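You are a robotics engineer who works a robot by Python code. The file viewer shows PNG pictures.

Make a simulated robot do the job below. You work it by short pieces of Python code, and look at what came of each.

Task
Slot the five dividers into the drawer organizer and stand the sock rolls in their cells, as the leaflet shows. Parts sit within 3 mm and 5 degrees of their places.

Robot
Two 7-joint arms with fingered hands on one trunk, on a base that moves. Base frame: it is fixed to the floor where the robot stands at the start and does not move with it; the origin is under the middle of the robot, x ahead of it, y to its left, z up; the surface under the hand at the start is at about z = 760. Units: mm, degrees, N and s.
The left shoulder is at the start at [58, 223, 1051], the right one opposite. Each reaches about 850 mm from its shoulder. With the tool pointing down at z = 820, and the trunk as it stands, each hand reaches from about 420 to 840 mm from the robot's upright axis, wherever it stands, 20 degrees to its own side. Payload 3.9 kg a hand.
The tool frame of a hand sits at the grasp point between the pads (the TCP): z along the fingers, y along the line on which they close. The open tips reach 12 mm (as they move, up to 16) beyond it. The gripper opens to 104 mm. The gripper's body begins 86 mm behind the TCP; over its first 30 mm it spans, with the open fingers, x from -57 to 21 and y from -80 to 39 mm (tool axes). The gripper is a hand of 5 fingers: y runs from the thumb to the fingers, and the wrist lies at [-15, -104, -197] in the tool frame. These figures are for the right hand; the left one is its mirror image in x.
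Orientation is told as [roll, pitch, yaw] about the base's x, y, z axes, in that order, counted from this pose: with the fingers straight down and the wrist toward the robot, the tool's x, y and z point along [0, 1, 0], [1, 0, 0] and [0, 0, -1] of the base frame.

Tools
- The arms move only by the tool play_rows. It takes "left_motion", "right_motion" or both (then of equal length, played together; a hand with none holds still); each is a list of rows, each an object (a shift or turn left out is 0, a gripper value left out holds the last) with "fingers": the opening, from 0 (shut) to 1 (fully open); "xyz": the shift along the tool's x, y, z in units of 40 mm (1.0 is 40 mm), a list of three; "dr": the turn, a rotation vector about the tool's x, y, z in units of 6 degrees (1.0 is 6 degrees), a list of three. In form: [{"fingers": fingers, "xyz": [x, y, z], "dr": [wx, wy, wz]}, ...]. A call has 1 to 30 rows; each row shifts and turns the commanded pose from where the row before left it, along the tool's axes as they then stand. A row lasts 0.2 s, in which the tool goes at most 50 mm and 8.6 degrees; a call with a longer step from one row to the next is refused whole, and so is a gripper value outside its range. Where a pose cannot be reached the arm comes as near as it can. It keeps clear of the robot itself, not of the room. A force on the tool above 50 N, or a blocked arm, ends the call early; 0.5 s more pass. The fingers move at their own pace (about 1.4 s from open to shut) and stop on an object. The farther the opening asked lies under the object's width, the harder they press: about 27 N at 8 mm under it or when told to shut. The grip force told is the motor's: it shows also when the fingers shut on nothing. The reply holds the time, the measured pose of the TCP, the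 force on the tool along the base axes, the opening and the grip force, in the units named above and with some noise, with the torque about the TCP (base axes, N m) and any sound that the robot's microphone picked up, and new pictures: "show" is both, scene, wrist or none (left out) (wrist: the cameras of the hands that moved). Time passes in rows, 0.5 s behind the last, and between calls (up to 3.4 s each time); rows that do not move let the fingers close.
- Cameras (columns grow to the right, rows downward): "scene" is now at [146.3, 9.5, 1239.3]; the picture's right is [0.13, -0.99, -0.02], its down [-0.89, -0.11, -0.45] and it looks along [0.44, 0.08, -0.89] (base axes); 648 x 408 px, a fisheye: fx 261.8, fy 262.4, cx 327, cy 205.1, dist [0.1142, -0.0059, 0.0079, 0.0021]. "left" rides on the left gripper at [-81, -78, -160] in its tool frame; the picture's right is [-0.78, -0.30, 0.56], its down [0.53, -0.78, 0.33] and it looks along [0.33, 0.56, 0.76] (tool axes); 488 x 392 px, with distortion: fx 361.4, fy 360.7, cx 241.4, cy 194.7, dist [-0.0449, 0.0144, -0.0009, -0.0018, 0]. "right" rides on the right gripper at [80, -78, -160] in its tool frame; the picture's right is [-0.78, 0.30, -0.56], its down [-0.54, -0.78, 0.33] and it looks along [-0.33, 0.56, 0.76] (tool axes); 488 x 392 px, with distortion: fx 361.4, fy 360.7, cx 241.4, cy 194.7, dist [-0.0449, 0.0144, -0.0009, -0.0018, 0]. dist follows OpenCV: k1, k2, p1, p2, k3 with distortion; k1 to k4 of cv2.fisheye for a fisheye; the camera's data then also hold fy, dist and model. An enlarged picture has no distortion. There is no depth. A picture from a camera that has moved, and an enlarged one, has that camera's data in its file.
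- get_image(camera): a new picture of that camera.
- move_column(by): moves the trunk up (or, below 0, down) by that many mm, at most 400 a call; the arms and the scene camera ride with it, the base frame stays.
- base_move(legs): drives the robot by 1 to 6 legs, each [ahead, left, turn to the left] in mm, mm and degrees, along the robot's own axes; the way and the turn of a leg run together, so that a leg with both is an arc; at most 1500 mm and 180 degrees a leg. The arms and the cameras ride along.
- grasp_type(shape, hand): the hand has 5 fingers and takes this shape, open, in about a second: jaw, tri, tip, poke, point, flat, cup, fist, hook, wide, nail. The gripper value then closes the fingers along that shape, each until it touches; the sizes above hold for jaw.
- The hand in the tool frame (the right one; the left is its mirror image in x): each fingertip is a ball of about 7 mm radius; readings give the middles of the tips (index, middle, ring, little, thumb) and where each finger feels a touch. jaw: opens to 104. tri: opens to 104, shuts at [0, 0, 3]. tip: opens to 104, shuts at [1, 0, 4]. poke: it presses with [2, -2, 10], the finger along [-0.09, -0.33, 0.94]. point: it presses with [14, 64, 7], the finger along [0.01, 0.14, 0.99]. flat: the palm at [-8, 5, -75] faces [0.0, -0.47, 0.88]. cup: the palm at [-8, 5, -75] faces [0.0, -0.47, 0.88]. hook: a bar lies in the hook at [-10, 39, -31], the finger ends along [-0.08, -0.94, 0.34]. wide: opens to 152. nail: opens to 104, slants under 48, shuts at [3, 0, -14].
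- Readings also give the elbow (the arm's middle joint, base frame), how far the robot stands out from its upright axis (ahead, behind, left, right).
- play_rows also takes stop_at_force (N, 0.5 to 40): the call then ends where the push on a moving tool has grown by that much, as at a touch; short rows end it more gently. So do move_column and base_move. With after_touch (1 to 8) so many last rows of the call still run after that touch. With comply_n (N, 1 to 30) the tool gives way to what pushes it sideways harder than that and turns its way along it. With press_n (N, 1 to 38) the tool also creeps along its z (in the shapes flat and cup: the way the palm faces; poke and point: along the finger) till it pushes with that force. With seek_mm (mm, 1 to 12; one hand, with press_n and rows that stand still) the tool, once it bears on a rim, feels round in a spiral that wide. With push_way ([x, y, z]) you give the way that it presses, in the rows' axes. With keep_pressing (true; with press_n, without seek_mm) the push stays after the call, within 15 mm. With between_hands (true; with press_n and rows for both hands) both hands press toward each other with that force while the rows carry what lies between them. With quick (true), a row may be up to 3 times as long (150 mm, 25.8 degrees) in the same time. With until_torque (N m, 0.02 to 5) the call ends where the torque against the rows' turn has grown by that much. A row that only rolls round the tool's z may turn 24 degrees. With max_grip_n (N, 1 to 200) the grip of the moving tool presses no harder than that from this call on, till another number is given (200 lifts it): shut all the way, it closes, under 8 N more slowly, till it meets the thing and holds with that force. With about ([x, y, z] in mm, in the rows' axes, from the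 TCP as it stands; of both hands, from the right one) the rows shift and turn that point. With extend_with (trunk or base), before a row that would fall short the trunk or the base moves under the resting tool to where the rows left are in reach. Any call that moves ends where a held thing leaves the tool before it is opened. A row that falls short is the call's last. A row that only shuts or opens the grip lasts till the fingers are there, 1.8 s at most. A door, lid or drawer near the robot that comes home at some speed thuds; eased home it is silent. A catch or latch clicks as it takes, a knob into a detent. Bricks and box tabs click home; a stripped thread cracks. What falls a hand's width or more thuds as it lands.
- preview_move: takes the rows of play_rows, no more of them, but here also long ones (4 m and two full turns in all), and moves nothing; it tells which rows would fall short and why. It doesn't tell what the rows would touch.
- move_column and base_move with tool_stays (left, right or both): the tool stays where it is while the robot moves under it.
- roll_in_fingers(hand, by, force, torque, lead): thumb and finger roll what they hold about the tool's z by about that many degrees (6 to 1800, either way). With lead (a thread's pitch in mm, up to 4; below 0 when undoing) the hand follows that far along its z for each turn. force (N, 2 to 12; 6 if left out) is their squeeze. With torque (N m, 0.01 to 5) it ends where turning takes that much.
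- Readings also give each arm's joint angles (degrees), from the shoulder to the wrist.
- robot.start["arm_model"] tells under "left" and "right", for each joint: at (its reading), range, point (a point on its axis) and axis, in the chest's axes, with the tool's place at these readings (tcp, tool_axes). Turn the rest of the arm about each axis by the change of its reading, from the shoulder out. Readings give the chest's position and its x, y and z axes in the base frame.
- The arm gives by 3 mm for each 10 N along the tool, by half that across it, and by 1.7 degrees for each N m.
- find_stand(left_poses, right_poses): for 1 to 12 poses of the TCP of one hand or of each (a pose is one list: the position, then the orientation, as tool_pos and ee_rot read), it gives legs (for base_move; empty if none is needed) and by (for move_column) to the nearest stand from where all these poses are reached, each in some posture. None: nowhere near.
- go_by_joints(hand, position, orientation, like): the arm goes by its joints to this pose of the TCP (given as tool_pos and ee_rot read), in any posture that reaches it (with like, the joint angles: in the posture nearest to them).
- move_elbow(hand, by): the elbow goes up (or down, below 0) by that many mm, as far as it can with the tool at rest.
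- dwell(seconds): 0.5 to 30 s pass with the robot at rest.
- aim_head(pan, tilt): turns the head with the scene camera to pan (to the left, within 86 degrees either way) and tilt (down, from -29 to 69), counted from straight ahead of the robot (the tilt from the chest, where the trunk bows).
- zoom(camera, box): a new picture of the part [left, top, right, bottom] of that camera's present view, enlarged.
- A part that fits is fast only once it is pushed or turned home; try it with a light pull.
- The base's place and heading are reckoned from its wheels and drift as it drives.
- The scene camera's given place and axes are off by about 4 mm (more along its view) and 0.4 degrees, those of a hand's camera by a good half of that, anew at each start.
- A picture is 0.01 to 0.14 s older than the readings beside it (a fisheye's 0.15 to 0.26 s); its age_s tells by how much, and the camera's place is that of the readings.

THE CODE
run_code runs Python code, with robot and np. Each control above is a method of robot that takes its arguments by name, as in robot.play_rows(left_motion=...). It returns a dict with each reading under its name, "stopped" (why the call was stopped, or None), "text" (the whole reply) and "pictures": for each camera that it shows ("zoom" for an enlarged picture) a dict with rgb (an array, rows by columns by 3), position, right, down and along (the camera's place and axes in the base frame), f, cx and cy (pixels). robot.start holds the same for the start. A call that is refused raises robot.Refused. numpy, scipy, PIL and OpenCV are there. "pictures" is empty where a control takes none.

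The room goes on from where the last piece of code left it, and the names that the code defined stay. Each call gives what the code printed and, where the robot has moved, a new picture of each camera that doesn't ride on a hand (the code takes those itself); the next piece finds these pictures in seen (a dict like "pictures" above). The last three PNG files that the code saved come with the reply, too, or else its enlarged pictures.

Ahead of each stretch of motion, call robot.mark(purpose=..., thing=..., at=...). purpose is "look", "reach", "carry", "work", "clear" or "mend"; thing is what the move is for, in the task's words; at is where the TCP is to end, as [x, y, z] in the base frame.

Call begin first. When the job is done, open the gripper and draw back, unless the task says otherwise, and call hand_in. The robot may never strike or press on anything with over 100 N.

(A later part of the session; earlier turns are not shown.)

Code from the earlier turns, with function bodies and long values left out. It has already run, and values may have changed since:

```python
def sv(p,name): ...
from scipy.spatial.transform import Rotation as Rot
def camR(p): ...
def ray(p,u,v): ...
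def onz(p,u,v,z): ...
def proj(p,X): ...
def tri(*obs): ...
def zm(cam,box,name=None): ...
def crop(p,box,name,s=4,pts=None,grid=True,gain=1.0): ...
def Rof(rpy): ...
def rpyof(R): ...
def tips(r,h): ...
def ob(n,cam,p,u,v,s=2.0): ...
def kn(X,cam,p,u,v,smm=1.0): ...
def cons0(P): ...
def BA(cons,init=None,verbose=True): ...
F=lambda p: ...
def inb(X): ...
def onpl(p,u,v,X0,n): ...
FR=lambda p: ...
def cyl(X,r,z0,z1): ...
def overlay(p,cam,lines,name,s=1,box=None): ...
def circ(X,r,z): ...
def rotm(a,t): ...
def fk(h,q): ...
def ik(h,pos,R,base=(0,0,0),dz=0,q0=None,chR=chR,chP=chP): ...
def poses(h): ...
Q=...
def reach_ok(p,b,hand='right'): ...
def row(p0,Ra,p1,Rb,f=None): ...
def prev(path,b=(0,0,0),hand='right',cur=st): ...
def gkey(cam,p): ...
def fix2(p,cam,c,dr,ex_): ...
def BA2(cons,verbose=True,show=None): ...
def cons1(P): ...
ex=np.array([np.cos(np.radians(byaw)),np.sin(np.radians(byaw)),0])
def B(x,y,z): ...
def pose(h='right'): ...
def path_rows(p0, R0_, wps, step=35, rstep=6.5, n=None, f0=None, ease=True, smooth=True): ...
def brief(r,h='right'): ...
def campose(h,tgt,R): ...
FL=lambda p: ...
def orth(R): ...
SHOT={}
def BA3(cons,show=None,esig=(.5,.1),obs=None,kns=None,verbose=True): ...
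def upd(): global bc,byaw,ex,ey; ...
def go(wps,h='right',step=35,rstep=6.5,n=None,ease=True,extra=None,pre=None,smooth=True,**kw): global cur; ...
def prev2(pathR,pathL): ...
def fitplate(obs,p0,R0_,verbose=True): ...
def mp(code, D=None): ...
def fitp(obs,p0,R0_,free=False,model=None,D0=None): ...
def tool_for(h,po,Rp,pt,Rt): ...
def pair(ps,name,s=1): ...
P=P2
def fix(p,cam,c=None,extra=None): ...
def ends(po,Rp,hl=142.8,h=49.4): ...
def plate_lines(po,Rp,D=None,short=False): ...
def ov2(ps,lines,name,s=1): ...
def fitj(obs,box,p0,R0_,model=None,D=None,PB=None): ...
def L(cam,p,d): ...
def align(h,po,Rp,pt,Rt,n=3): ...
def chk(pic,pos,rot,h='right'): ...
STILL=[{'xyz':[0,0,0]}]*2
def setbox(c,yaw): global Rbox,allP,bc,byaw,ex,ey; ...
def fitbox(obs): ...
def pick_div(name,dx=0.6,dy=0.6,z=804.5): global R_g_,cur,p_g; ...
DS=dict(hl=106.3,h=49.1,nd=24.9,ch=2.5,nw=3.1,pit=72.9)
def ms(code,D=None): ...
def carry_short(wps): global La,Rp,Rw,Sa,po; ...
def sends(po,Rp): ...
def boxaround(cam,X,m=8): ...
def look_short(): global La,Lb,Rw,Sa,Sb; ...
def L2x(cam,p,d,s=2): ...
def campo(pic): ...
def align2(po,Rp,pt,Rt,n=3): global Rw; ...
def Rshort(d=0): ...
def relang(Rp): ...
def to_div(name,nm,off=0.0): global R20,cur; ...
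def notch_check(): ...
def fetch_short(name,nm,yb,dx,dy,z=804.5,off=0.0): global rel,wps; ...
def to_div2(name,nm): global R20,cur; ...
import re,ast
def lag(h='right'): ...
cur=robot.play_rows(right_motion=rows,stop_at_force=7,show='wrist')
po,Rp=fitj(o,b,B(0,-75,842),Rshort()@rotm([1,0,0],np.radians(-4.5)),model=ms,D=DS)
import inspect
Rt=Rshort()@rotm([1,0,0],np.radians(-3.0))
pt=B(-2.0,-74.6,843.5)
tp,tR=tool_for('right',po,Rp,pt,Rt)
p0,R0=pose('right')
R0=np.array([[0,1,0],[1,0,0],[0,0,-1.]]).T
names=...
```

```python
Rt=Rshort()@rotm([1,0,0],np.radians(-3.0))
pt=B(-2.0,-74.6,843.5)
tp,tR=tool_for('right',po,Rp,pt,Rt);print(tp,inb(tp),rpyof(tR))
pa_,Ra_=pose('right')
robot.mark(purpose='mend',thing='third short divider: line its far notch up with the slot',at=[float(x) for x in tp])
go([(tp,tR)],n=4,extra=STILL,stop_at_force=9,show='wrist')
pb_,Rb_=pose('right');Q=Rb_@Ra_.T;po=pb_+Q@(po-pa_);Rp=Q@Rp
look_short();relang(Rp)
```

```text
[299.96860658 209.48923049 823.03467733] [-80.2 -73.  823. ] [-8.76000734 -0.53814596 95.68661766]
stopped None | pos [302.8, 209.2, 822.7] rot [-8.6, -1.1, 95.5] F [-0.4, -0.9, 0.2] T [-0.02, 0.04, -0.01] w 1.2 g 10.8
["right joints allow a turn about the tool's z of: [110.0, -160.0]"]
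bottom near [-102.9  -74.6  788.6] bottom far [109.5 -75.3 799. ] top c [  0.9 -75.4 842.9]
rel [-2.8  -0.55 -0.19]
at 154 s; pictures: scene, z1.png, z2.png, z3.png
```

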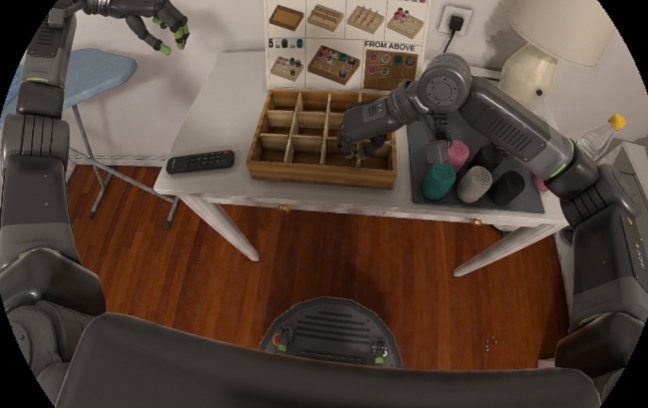

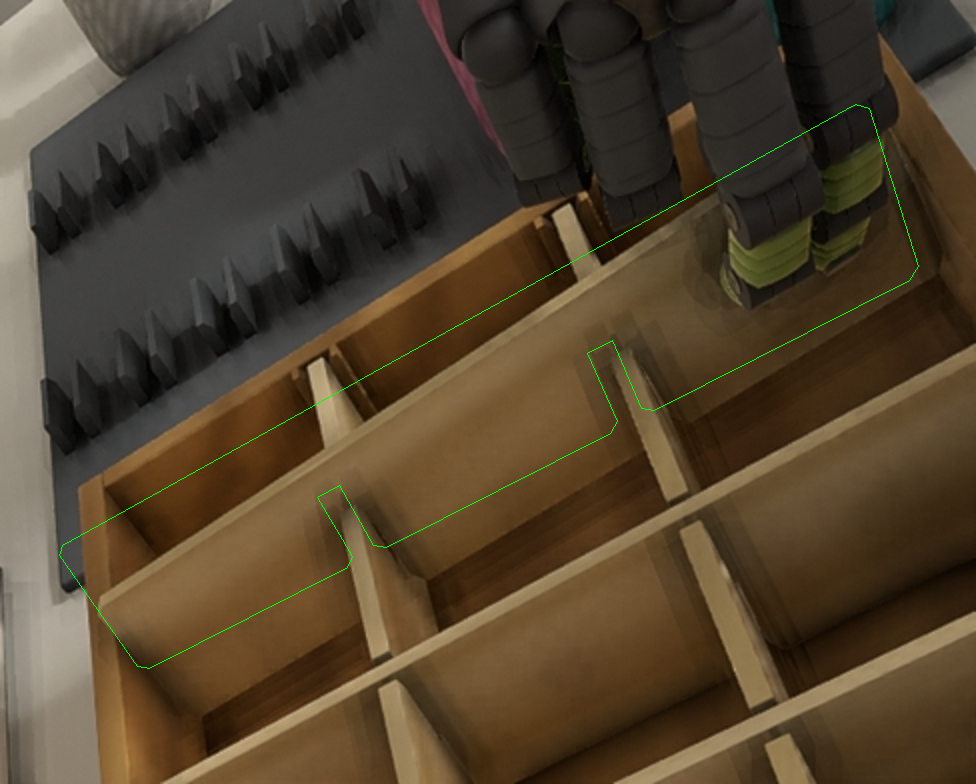

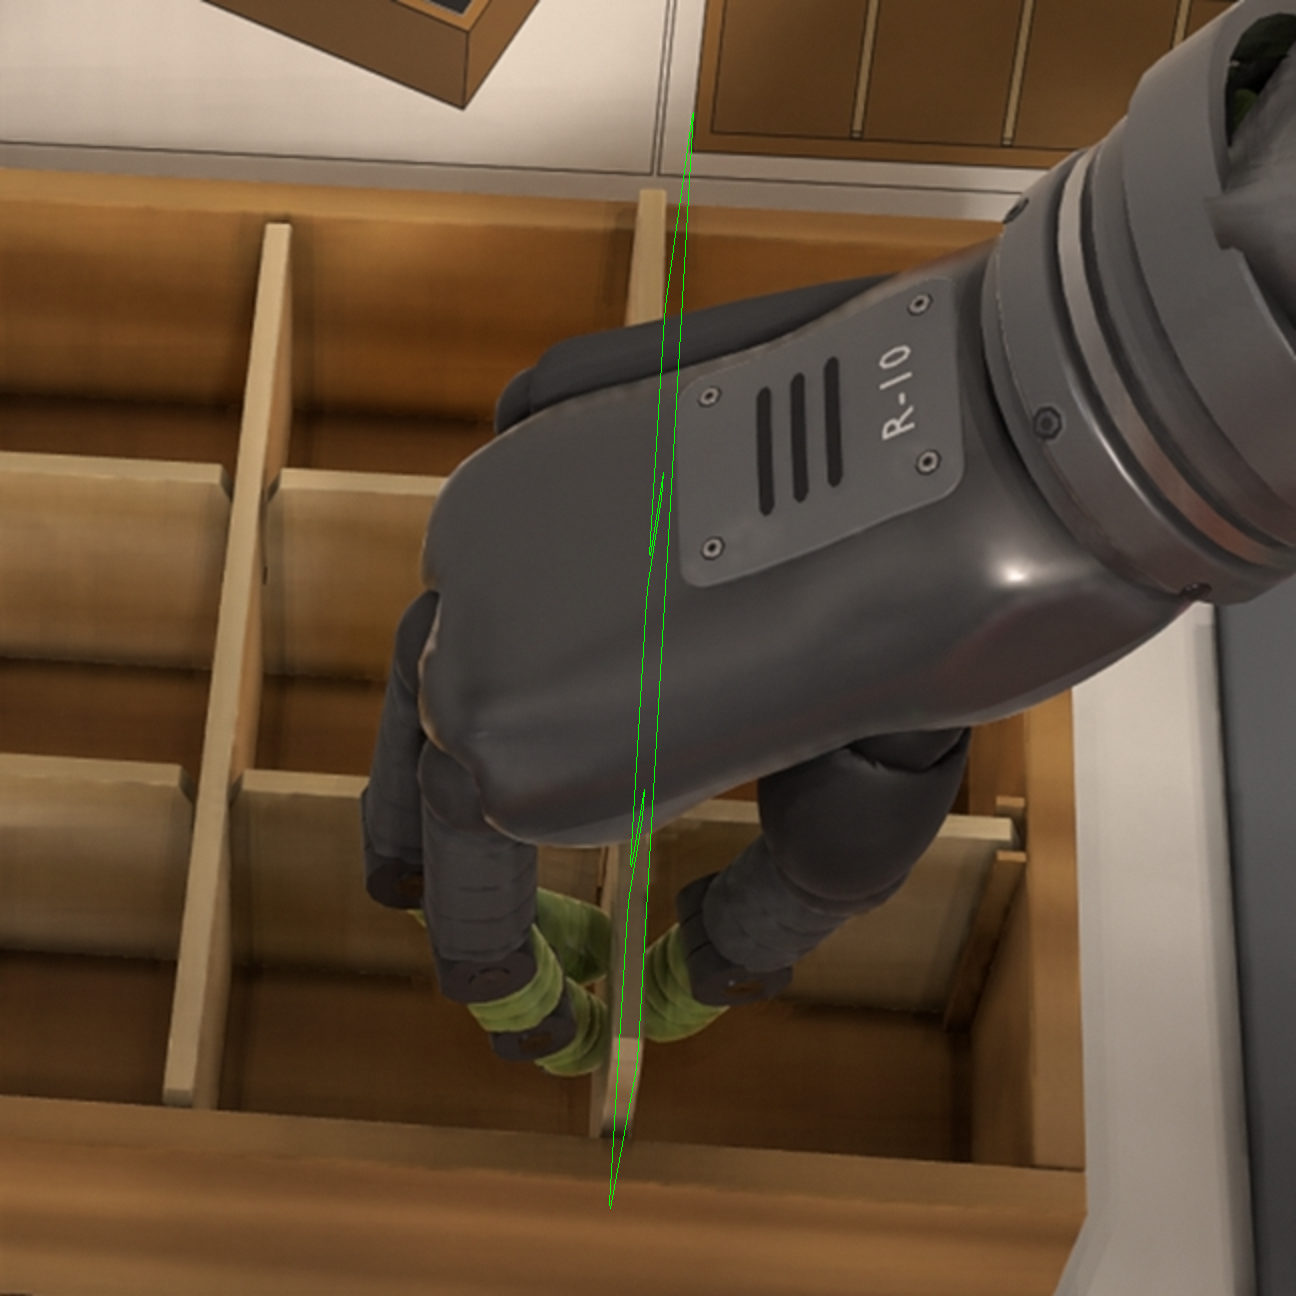

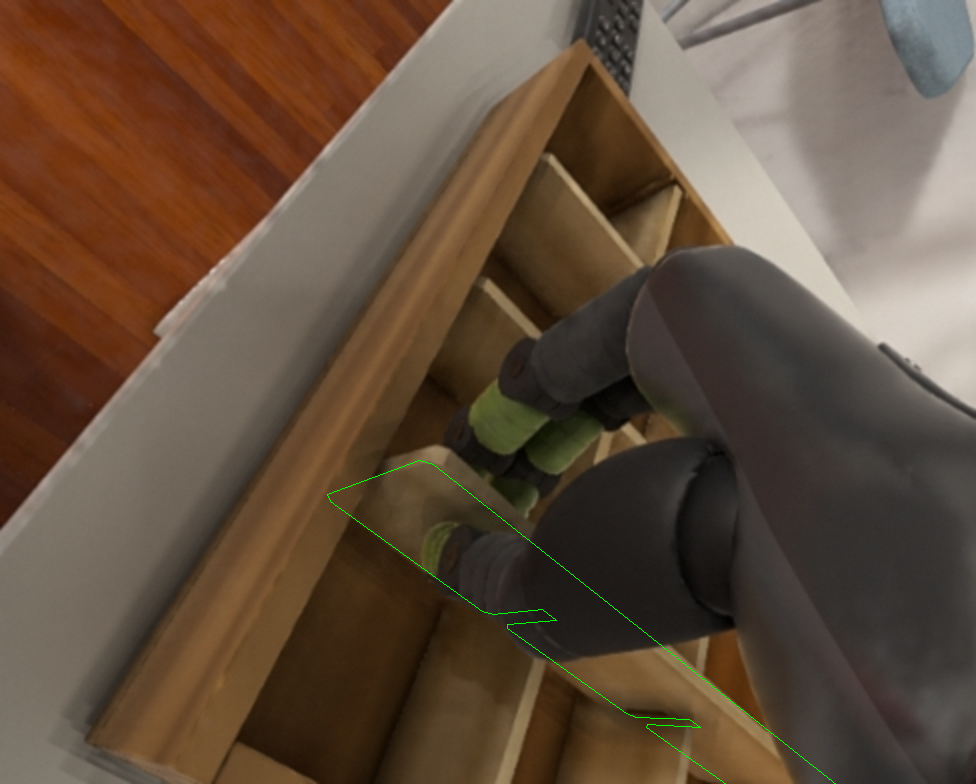

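```python
pa_,Ra_=pose('right');e=lag()
tp=pa_+np.array([0,0,-23.])-0.5*ex
robot.mark(purpose='work',thing='third short divider: press it home',at=[float(x) for x in tp])
go([(tp,Rof([-6.5,-1.1,95.5]))],n=6,ease=False,extra=STILL,stop_at_force=9,show='wrist')
po=B(0,-74.4,818.6);Rp=Rshort()
look_short()
```

```text
measured - commanded [ 1.7 -0.5  0.7] [0.8 0.4 0.4]
stopped None | pos [302.2, 210.0, 801.6] rot [-6.2, -0.8, 95.5] F [0.3, -1.0, 4.6] T [-0.03, -0.04, 0.01] w 1.3 g 11.2
["right joints allow a turn about the tool's z of: [180.0, -150.0]"]
bottom near [-106.3  -74.4  769.5] bottom far [106.3 -74.4 769.5] top c [  0.  -74.4 818.6]
at 156 s; pictures: scene, z1.png, z2.png, z3.png
```

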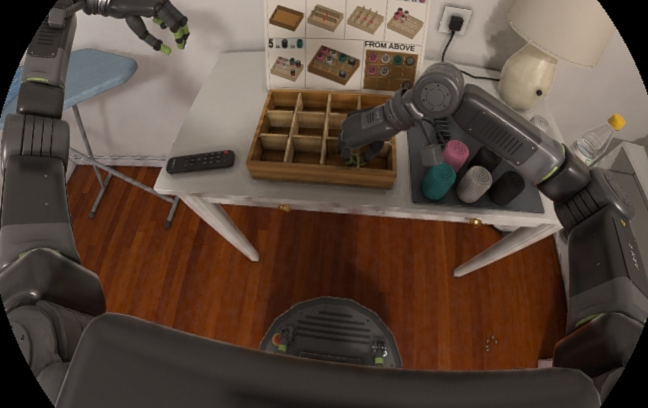

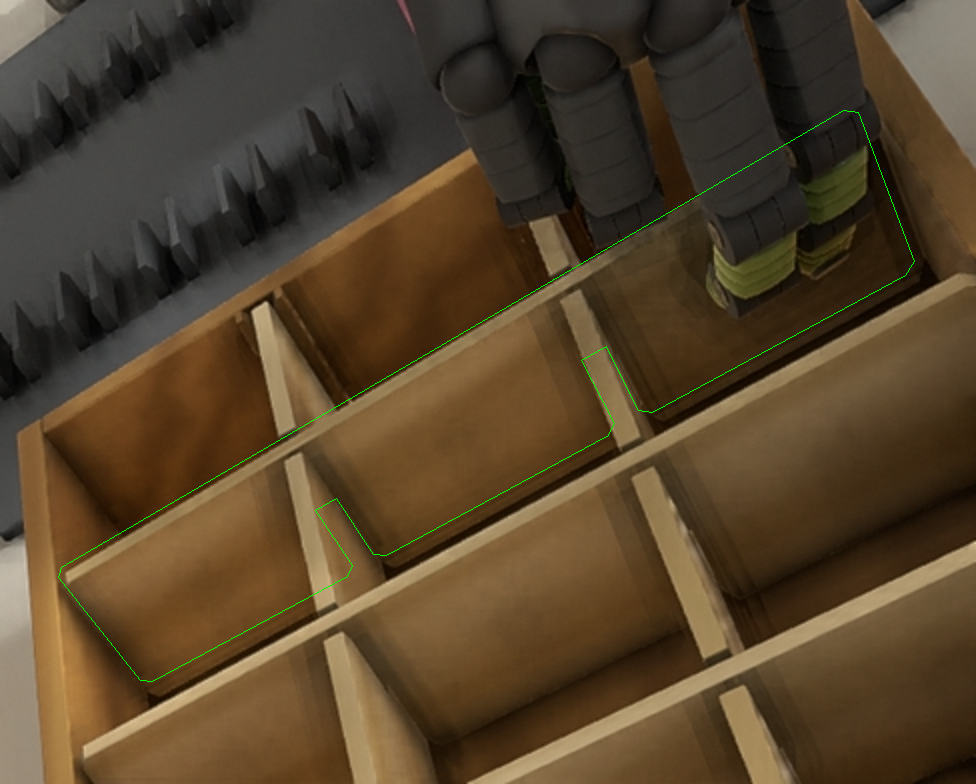

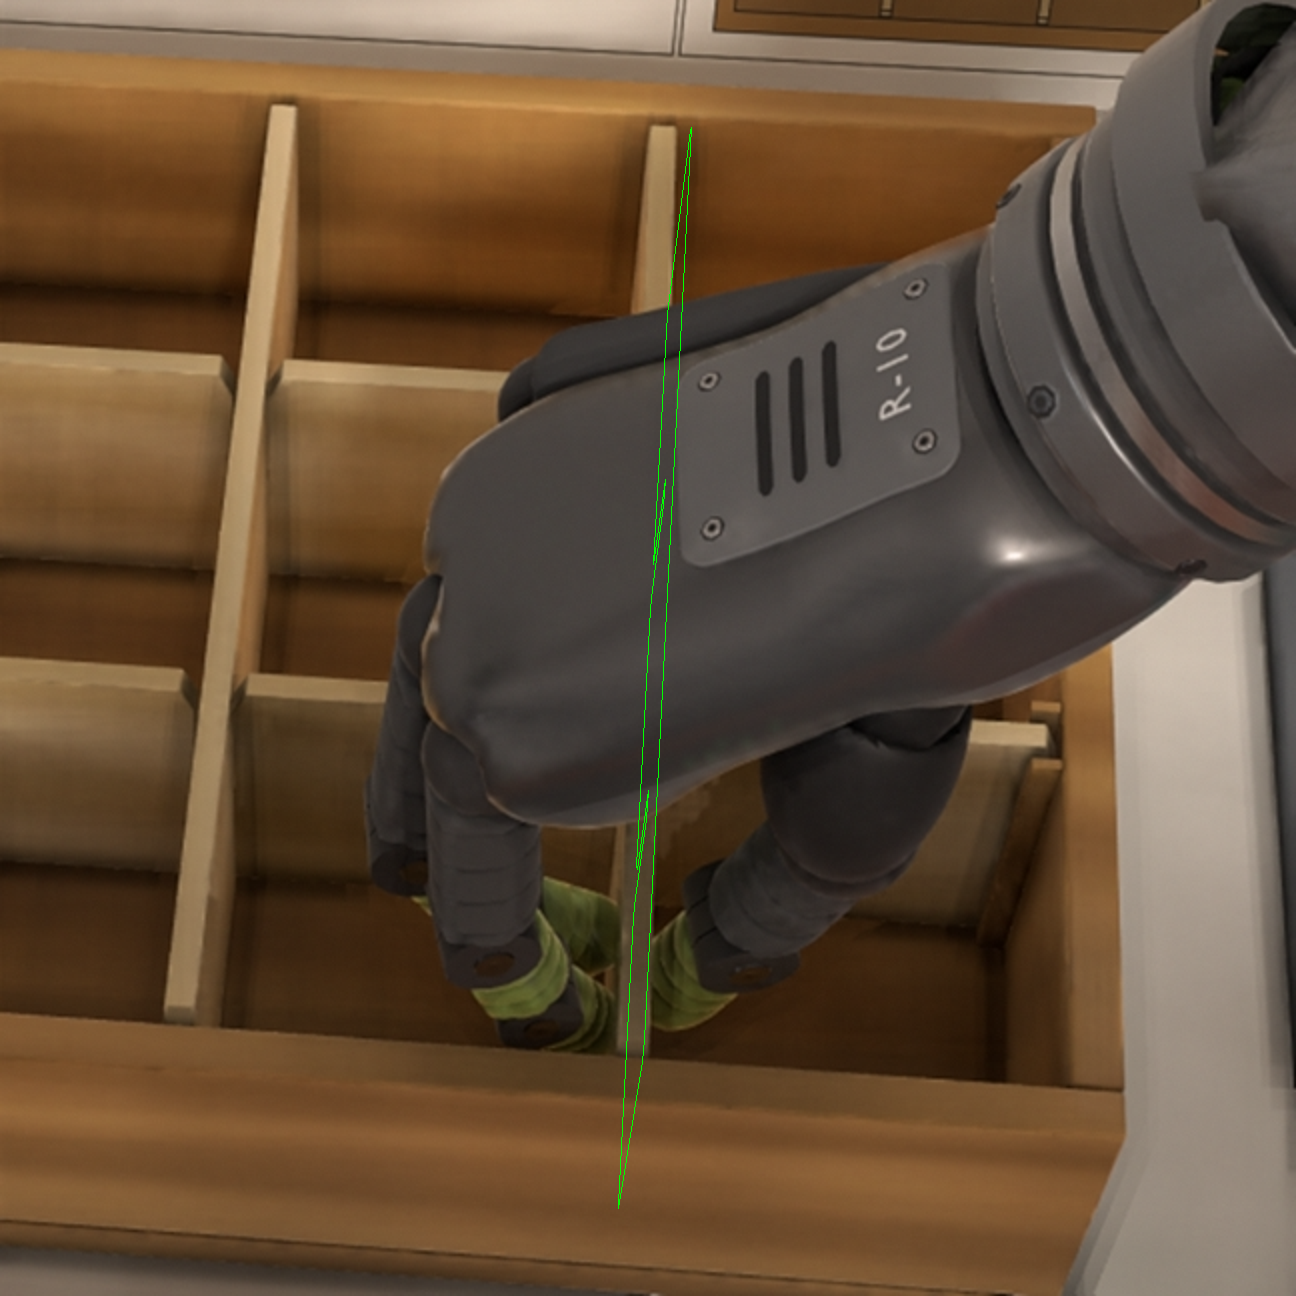

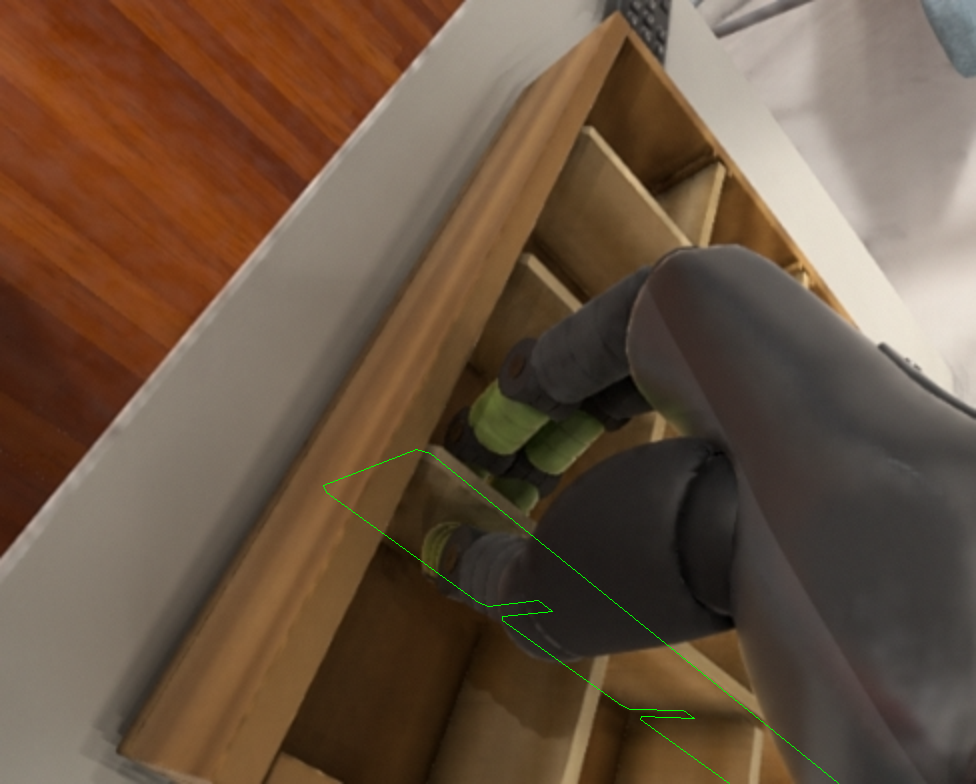

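```python
SK=['pinkA','blackA','teal','greyA','blackB','pinkB','greyB']
print({k:P[k].round(1) for k in SK})
S1=zm('scene',[415,130,545,210])
ln=[]
for k in SK[:5]: ln+=[circ(P[k],26,P[k][2]-8),circ(P[k],26,766)]
overlay(S1,'scene',ln,'z1.png',s=2)
S2=zm('scene',[262,0,425,95],'z2.png')
L0=robot.get_image(camera='left')['pictures']['left'];overlay(L0,'left',ln,'z3.png',s=2)
```

```text
{'pinkA': array([335.1,   1.3, 839. ]), 'blackA': array([338.7, -78.6, 838.6]), 'teal': array([271.5,  39.8, 838.9]), 'greyA': array([274.7, -40.3, 837.6]), 'blackB': array([ 276.5, -120.4,  838. ]), 'pinkB': array([ 336.6, -268.5,  831. ]), 'greyB': array([ 478.9, -263.6,  833.5])}
at 156 s; pictures: z1.png, z2.png, z3.png
```

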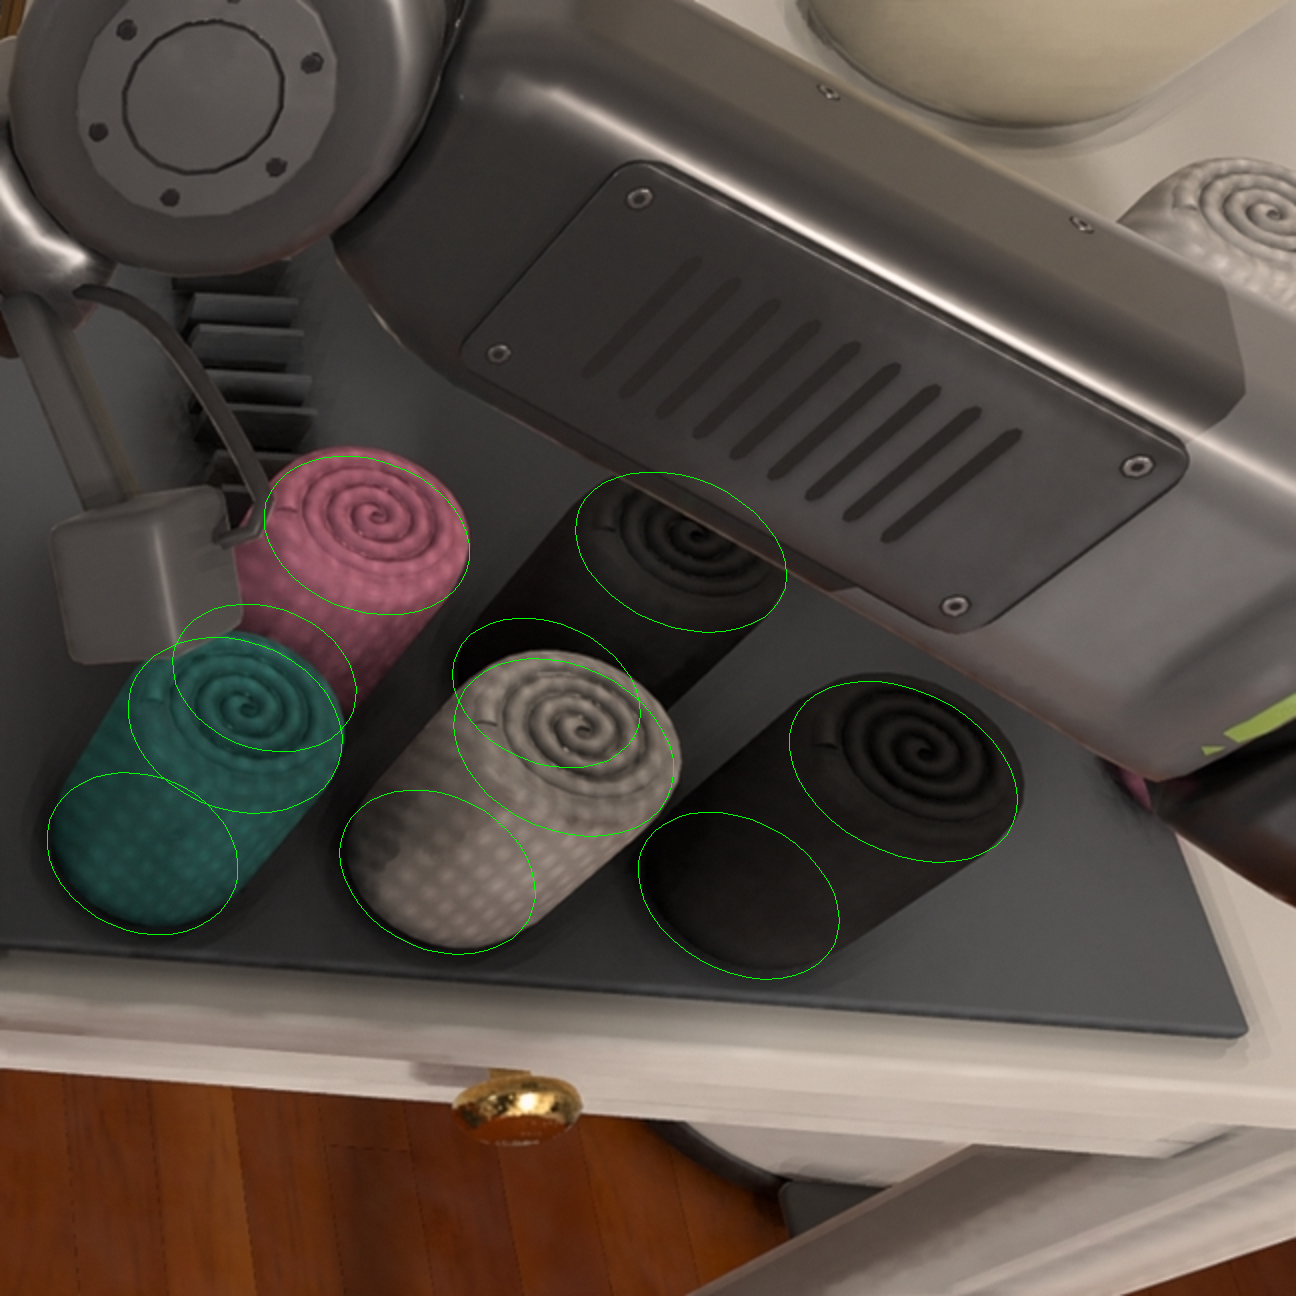

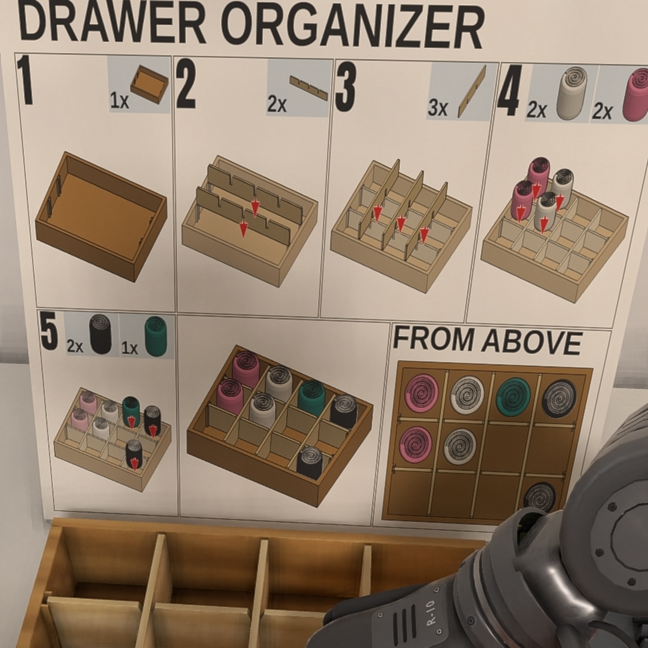

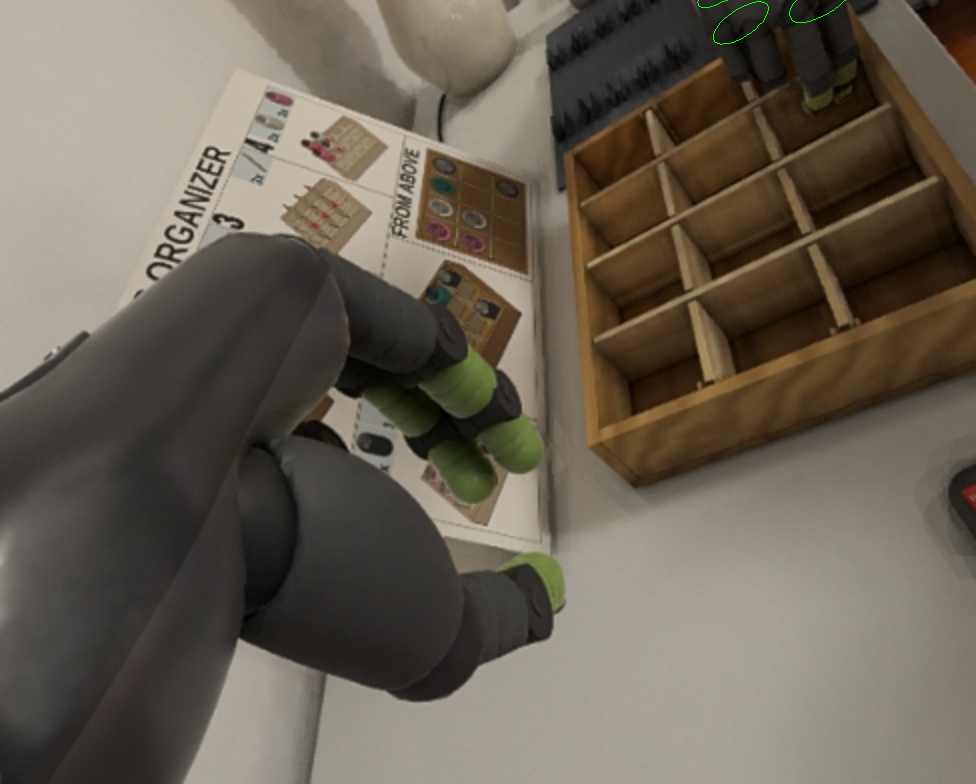

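```python
def V(x,y,z): return np.array([x,y,z],float)
def at(X,z): return V(X[0],X[1],z)
def fl(X): return [round(float(x),1) for x in X]
pa_,Ra_=pose('right')
Rg=Rof([0,0,1.5]);S=P['pinkA']
w=[(pa_+V(-2,0,45),Rof([-5,-0.8,94]),0.16),(V(315,115,885),Rof([0,0,48]),0.64),(at(S,866),Rg,0.64)]
print(prev2([(a,b) for a,b,_ in w]+[(at(S,829),Rg),(at(S,925),Rg),(B(72.9,109,915),Rof([0,0,46.5])),(B(72.9,109,831),Rof([0,0,46.5]))],[None]*7))
```

```text
every row is in reach
left fingertips at the last pose, as now bent (base frame): [[407.0, 570.0, 998.0], [423.0, 574.0, 998.0], [430.0, 615.0, 1049.0], [440.0, 620.0, 1056.0], [407.0, 605.0, 990.0]]
right fingertips at the last pose, as now bent (base frame): [[445.0, 406.0, 826.0], [457.0, 393.0, 826.0], [460.0, 374.0, 895.0], [468.0, 365.0, 899.0], [439.0, 389.0, 826.0]]
at 156 s; pictures: scene
```

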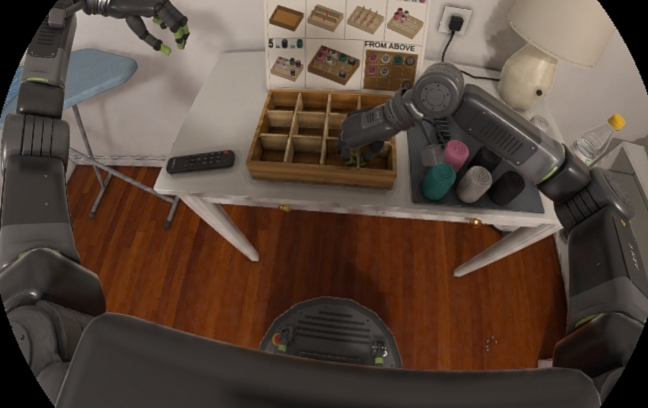

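```python
robot.mark(purpose='clear',thing='third short divider',at=fl(w[0][0]))
go([w[0]],step=18,pre=[{'fingers':0.16}])
robot.mark(purpose='reach',thing='pink sock roll',at=fl(at(S,829)))
go(w[1:],step=35,rstep=7,extra=STILL[:1],show='wrist',stop_at_force=None) if False else go(w[1:],step=35,rstep=7,extra=STILL[:1],show='wrist')
print(cur['right_fingertips']);lag()
Rw=cur['pictures']['right']
ln=[]
for k in SK[:5]: ln+=[circ(P[k],26,P[k][2]-7)]
overlay(Rw,'right',ln,'z1.png',s=2)
Sa=zm('scene',[243,82,405,192],'z2.png')
```

```text
stopped None | pos [299.6, 209.2, 845.7] rot [-5.2, -0.6, 94.1] F [-0.4, 0.1, 1.1] T [-0.04, -0.01, 0.02] w 15.9 g 0.0
["right joints allow a turn about the tool's z of: [180.0, -150.0]"]
stopped None | pos [335.8, -0.1, 862.5] rot [0.4, 0.1, 1.9] F [-0.1, 0.3, 0.7] T [0.03, -0.02, 0.01] w 68.5 g 0.1
["right joints allow a turn about the tool's z of: [120.0, -210.0]"]
[[8.6, 40.5, 4.3], [-9.3, 40.0, 4.4], [-25.1, -7.5, -54.7], [-36.2, -7.9, -62.3], [-0.4, -41.9, 2.9]]
measured - commanded [ 1.9 -1.6 -1.7] [0.3 0.4 0.3]
at 163 s; pictures: scene, z1.png, z2.png
```

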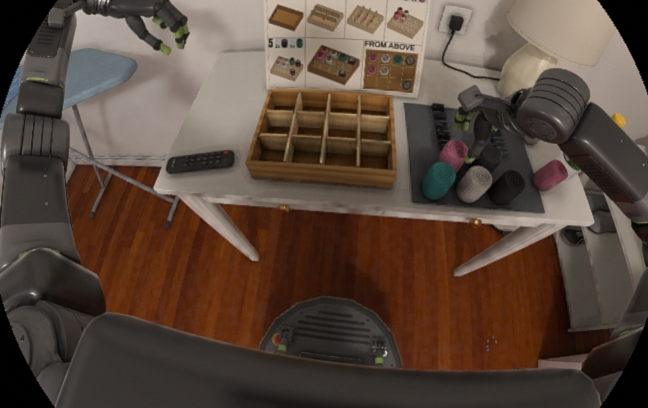

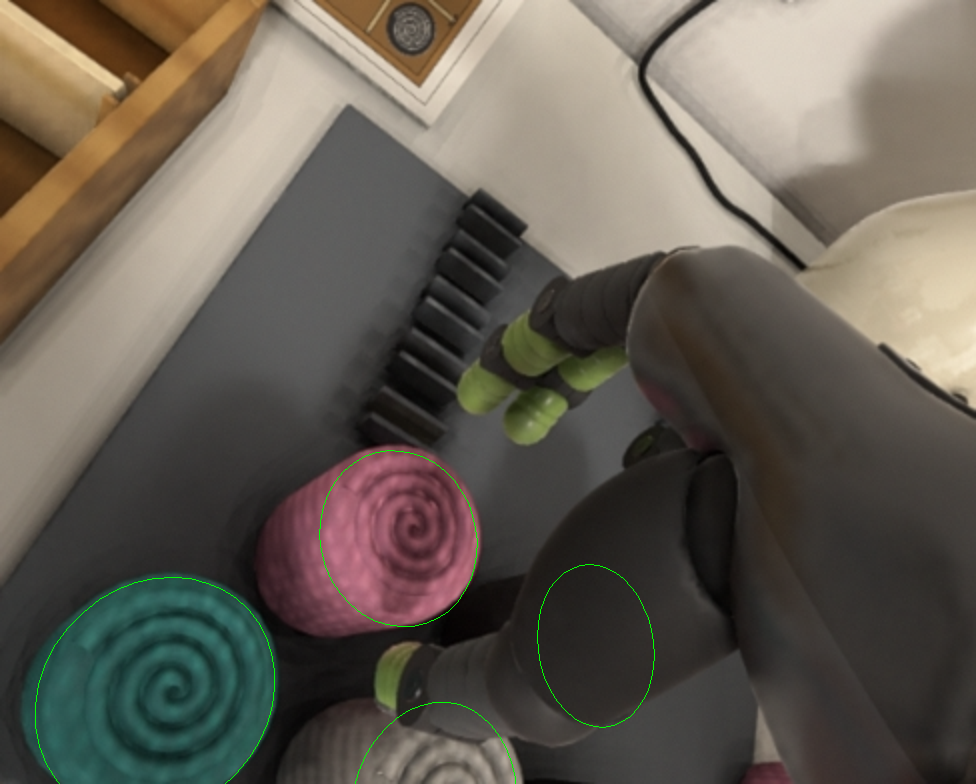

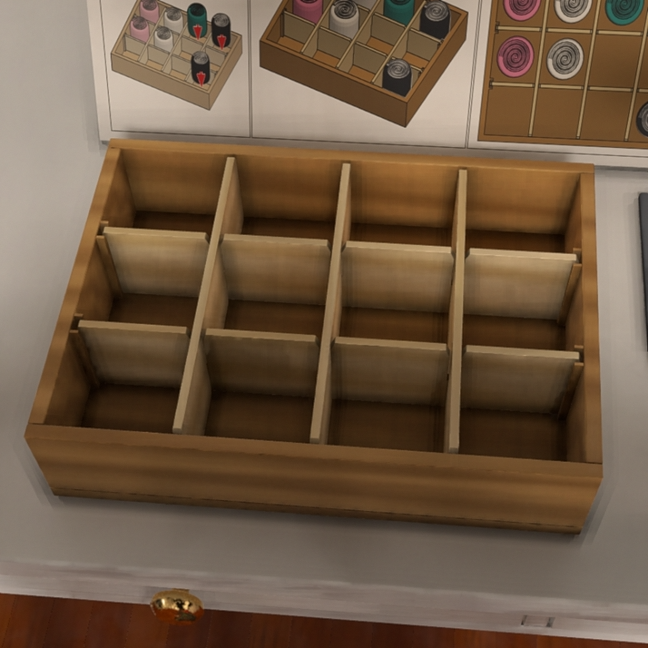

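```python
def grid(z=818.6,ys=(72,-1.4,-74.4),xs=(36.5,-36.5)):
    ln=[]
    for y in ys: ln.append(np.array([B(-103.6,y-2.5,z),B(103.6,y-2.5,z),B(103.6,y+2.5,z),B(-103.6,y+2.5,z),B(-103.6,y-2.5,z)]))
    for x in xs: ln.append(np.array([B(x-2.5,-141,z),B(x-2.5,141,z),B(x+2.5,141,z),B(x+2.5,-141,z),B(x-2.5,-141,z)]))
    ln.append(np.array([B(-106.75,-144.2,z),B(106.75,-144.2,z),B(106.75,144.2,z),B(-106.75,144.2,z),B(-106.75,-144.2,z)]))
    return ln
G1=zm('scene',[243,82,325,185]);G2=zm('scene',[320,85,405,192]);G3=zm('left',[270,10,488,250])
overlay(G1,'scene',grid(),'z1.png',s=2);overlay(G2,'scene',grid(),'z2.png',s=2);overlay(G3,'left',grid(),'z3.png',s=2)
print(SHOT.keys().__len__(), G1['rgb'].shape,G3['rgb'].shape)
```

```text
55 (648, 648, 3) (392, 488, 3)
at 163 s; pictures: z1.png, z2.png, z3.png
```

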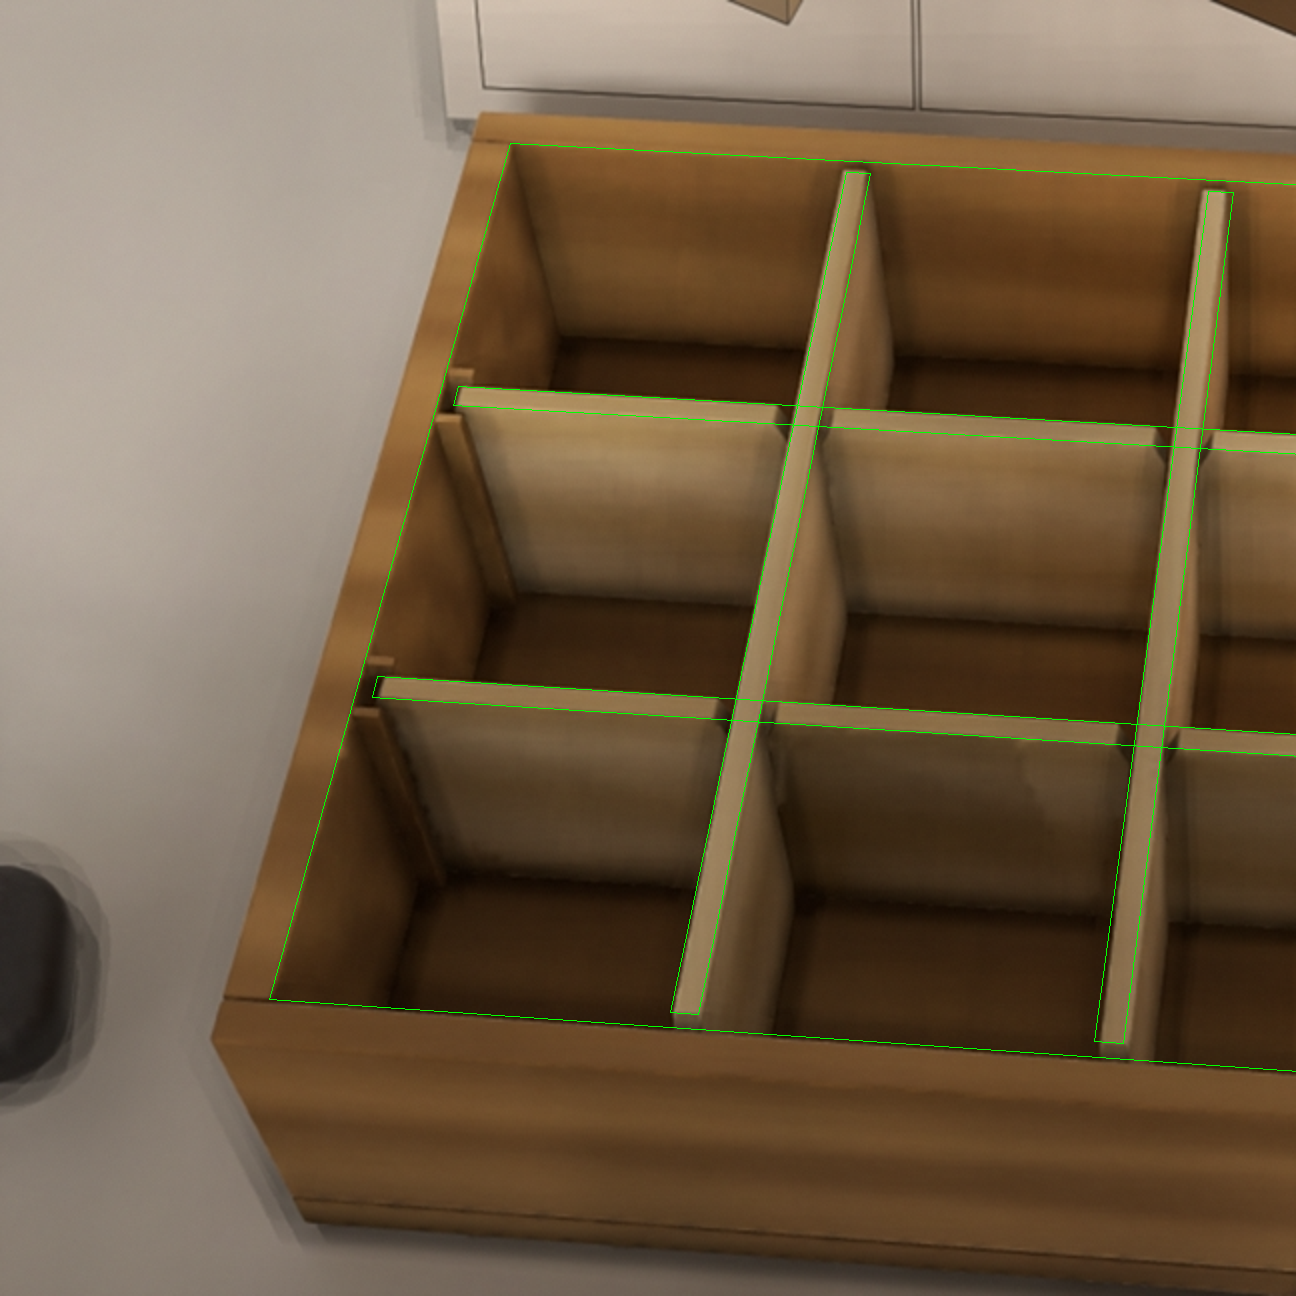

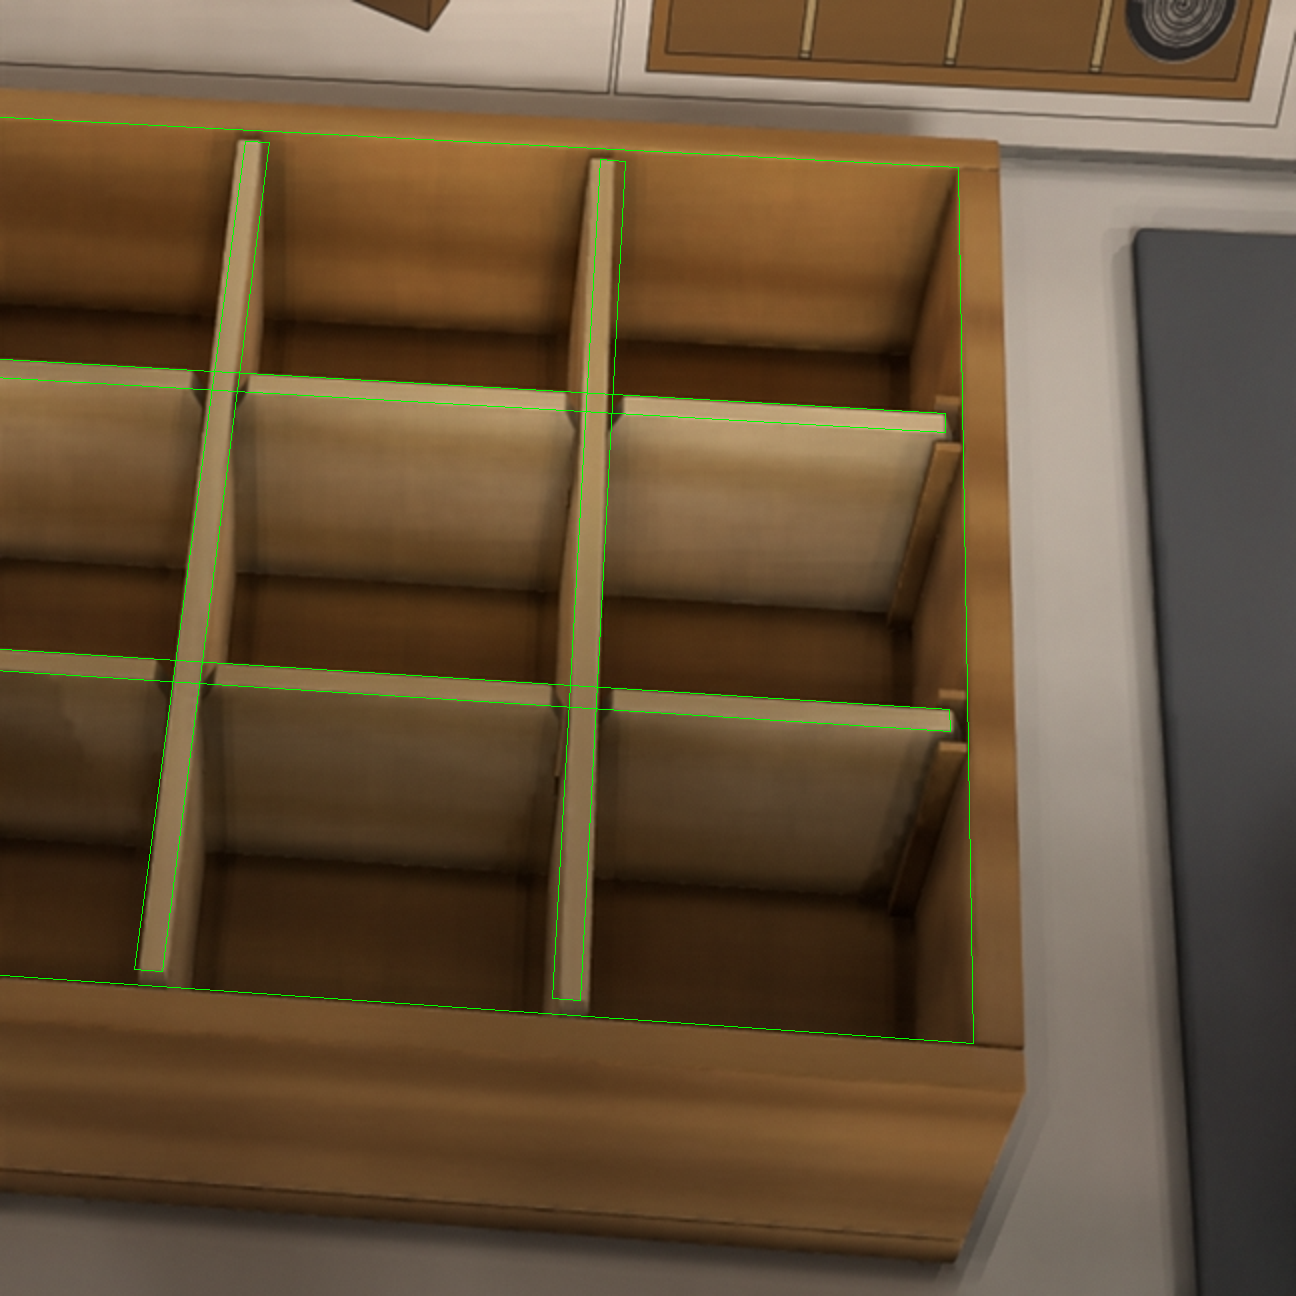

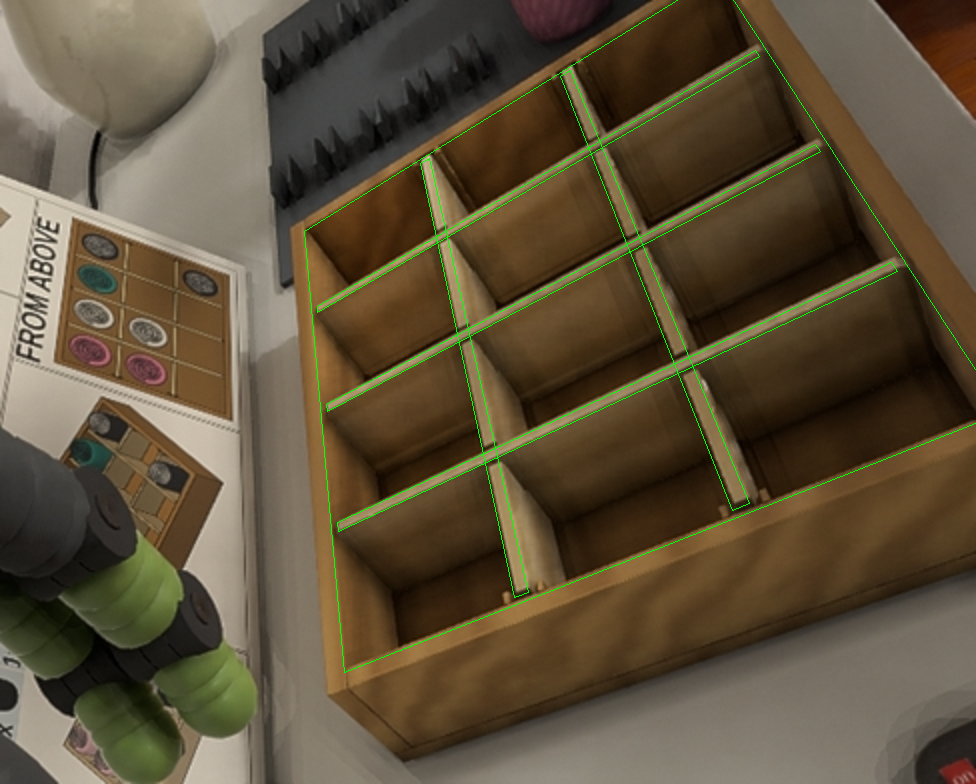

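```python
def ptips(h,rows):
    tx=robot.preview_move(**{h+'_motion':rows})['text']
    return np.array(ast.literal_eval(re.search(h+r' fingertips at the last pose[^\[]*(\[\[.*?\]\])',tx).group(1))),tx.startswith('every row')
def cpose(h='right',verbose=True):
    p,R=pose(h);ft=np.array(cur[h+'_fingertips']);A=[];Bm=[]
    for d in ([0,0,0],[0,0,-3],[3,0,-2],[-3,0,-2],[0,3,-2],[0,-2,-2]):
        T,ok=ptips(h,[{'xyz':d}])
        if ok: A.append(ft+np.array(d)*40.);Bm.append(T)
    A=np.concatenate(A);Bm=np.concatenate(Bm)
    r,rs=Rot.align_vectors(Bm-Bm.mean(0),A-A.mean(0));Rc=r.as_matrix();pc=Bm.mean(0)-Rc@A.mean(0)
    if verbose: print('cmd',pc.round(1),rpyof(Rc).round(2),'meas-cmd',(p-pc).round(1),'n',len(A),'res',round(rs/np.sqrt(len(A)),2))
    return pc,Rc
def go2(wps,h='right',step=35,rstep=6.5,n=None,ease=True,extra=None,pre=None,smooth=True,start=None,**kw):
    global cur,CMD
    p,R=start or cpose(h,False);rows,PP=path_rows(p,R,wps,step=step,rstep=rstep,n=n,ease=ease,smooth=smooth)
    rows=(pre or [])+rows+(extra or [])
    cur=robot.play_rows(**{h+'_motion':rows},**kw);brief(cur,h);CMD=(np.array(wps[-1][0],float),wps[-1][1]);return cur
CMD=cpose()
print(cur['text'])
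```

```text
cmd [334.    1.6 864. ] [0.24 0.01 1.51] meas-cmd [ 1.8 -1.7 -1.5] n 30 res 0.61
t: 163.0
left_tool_pos: [411.1, 590.0, 997.0]
left_ee_rot: [0.1, -14.2, -75.8]
left_force: [0.0, 0.1, -0.1]
left_ft_torque: [0.0, 0.02, -0.03]
left_width: 20.5
left_grasp_force: 0.1
left_shape: tri
left_fingertips: [[-9.1, 16.6, 3.6], [7.7, 17.7, 3.4], [24.7, -7.1, -55.2], [36.3, -8.0, -61.6], [-0.1, -18.1, 3.2]]
left_joint angles: [93.0, 49.4, -45.2, 49.6, 110.9, -102.0, -66.3]
left_elbow: [117.9, 679.4, 1042.5]
right_tool_pos: [335.8, -0.1, 862.5]
right_ee_rot: [0.4, 0.1, 1.9]
right_force: [-0.1, 0.3, 0.7]
right_ft_torque: [0.03, -0.02, 0.01]
right_width: 68.5
right_grasp_force: 0.1
right_shape: tri
right_fingertips: [[8.6, 40.5, 4.3], [-9.3, 40.0, 4.4], [-25.1, -7.5, -54.7], [-36.2, -7.9, -62.3], [-0.4, -41.9, 2.9]]
right_joint angles: [83.8, 58.0, -69.5, 122.2, 55.1, -81.3, 59.9]
right_elbow: [71.3, -276.5, 1011.8]
right joints allow a turn about the tool's z of: [120.0, -210.0]
trunk travel left (down, up): [-177.0, 214.0]
robot x, y, heading: [-170.2, 219.9, -0.2]
stands out: [637.0, 423.0, 577.0, 562.0]
chest position: [-147.1, 219.3, 1058.8]
chest axes: [[0.9861, -0.0044, -0.1659], [0.0043, 1.0, -0.0005], [0.1659, -0.0002, 0.9861]]
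head pan, tilt: [7.8, 53.8]
at 163 s; pictures: scene
```

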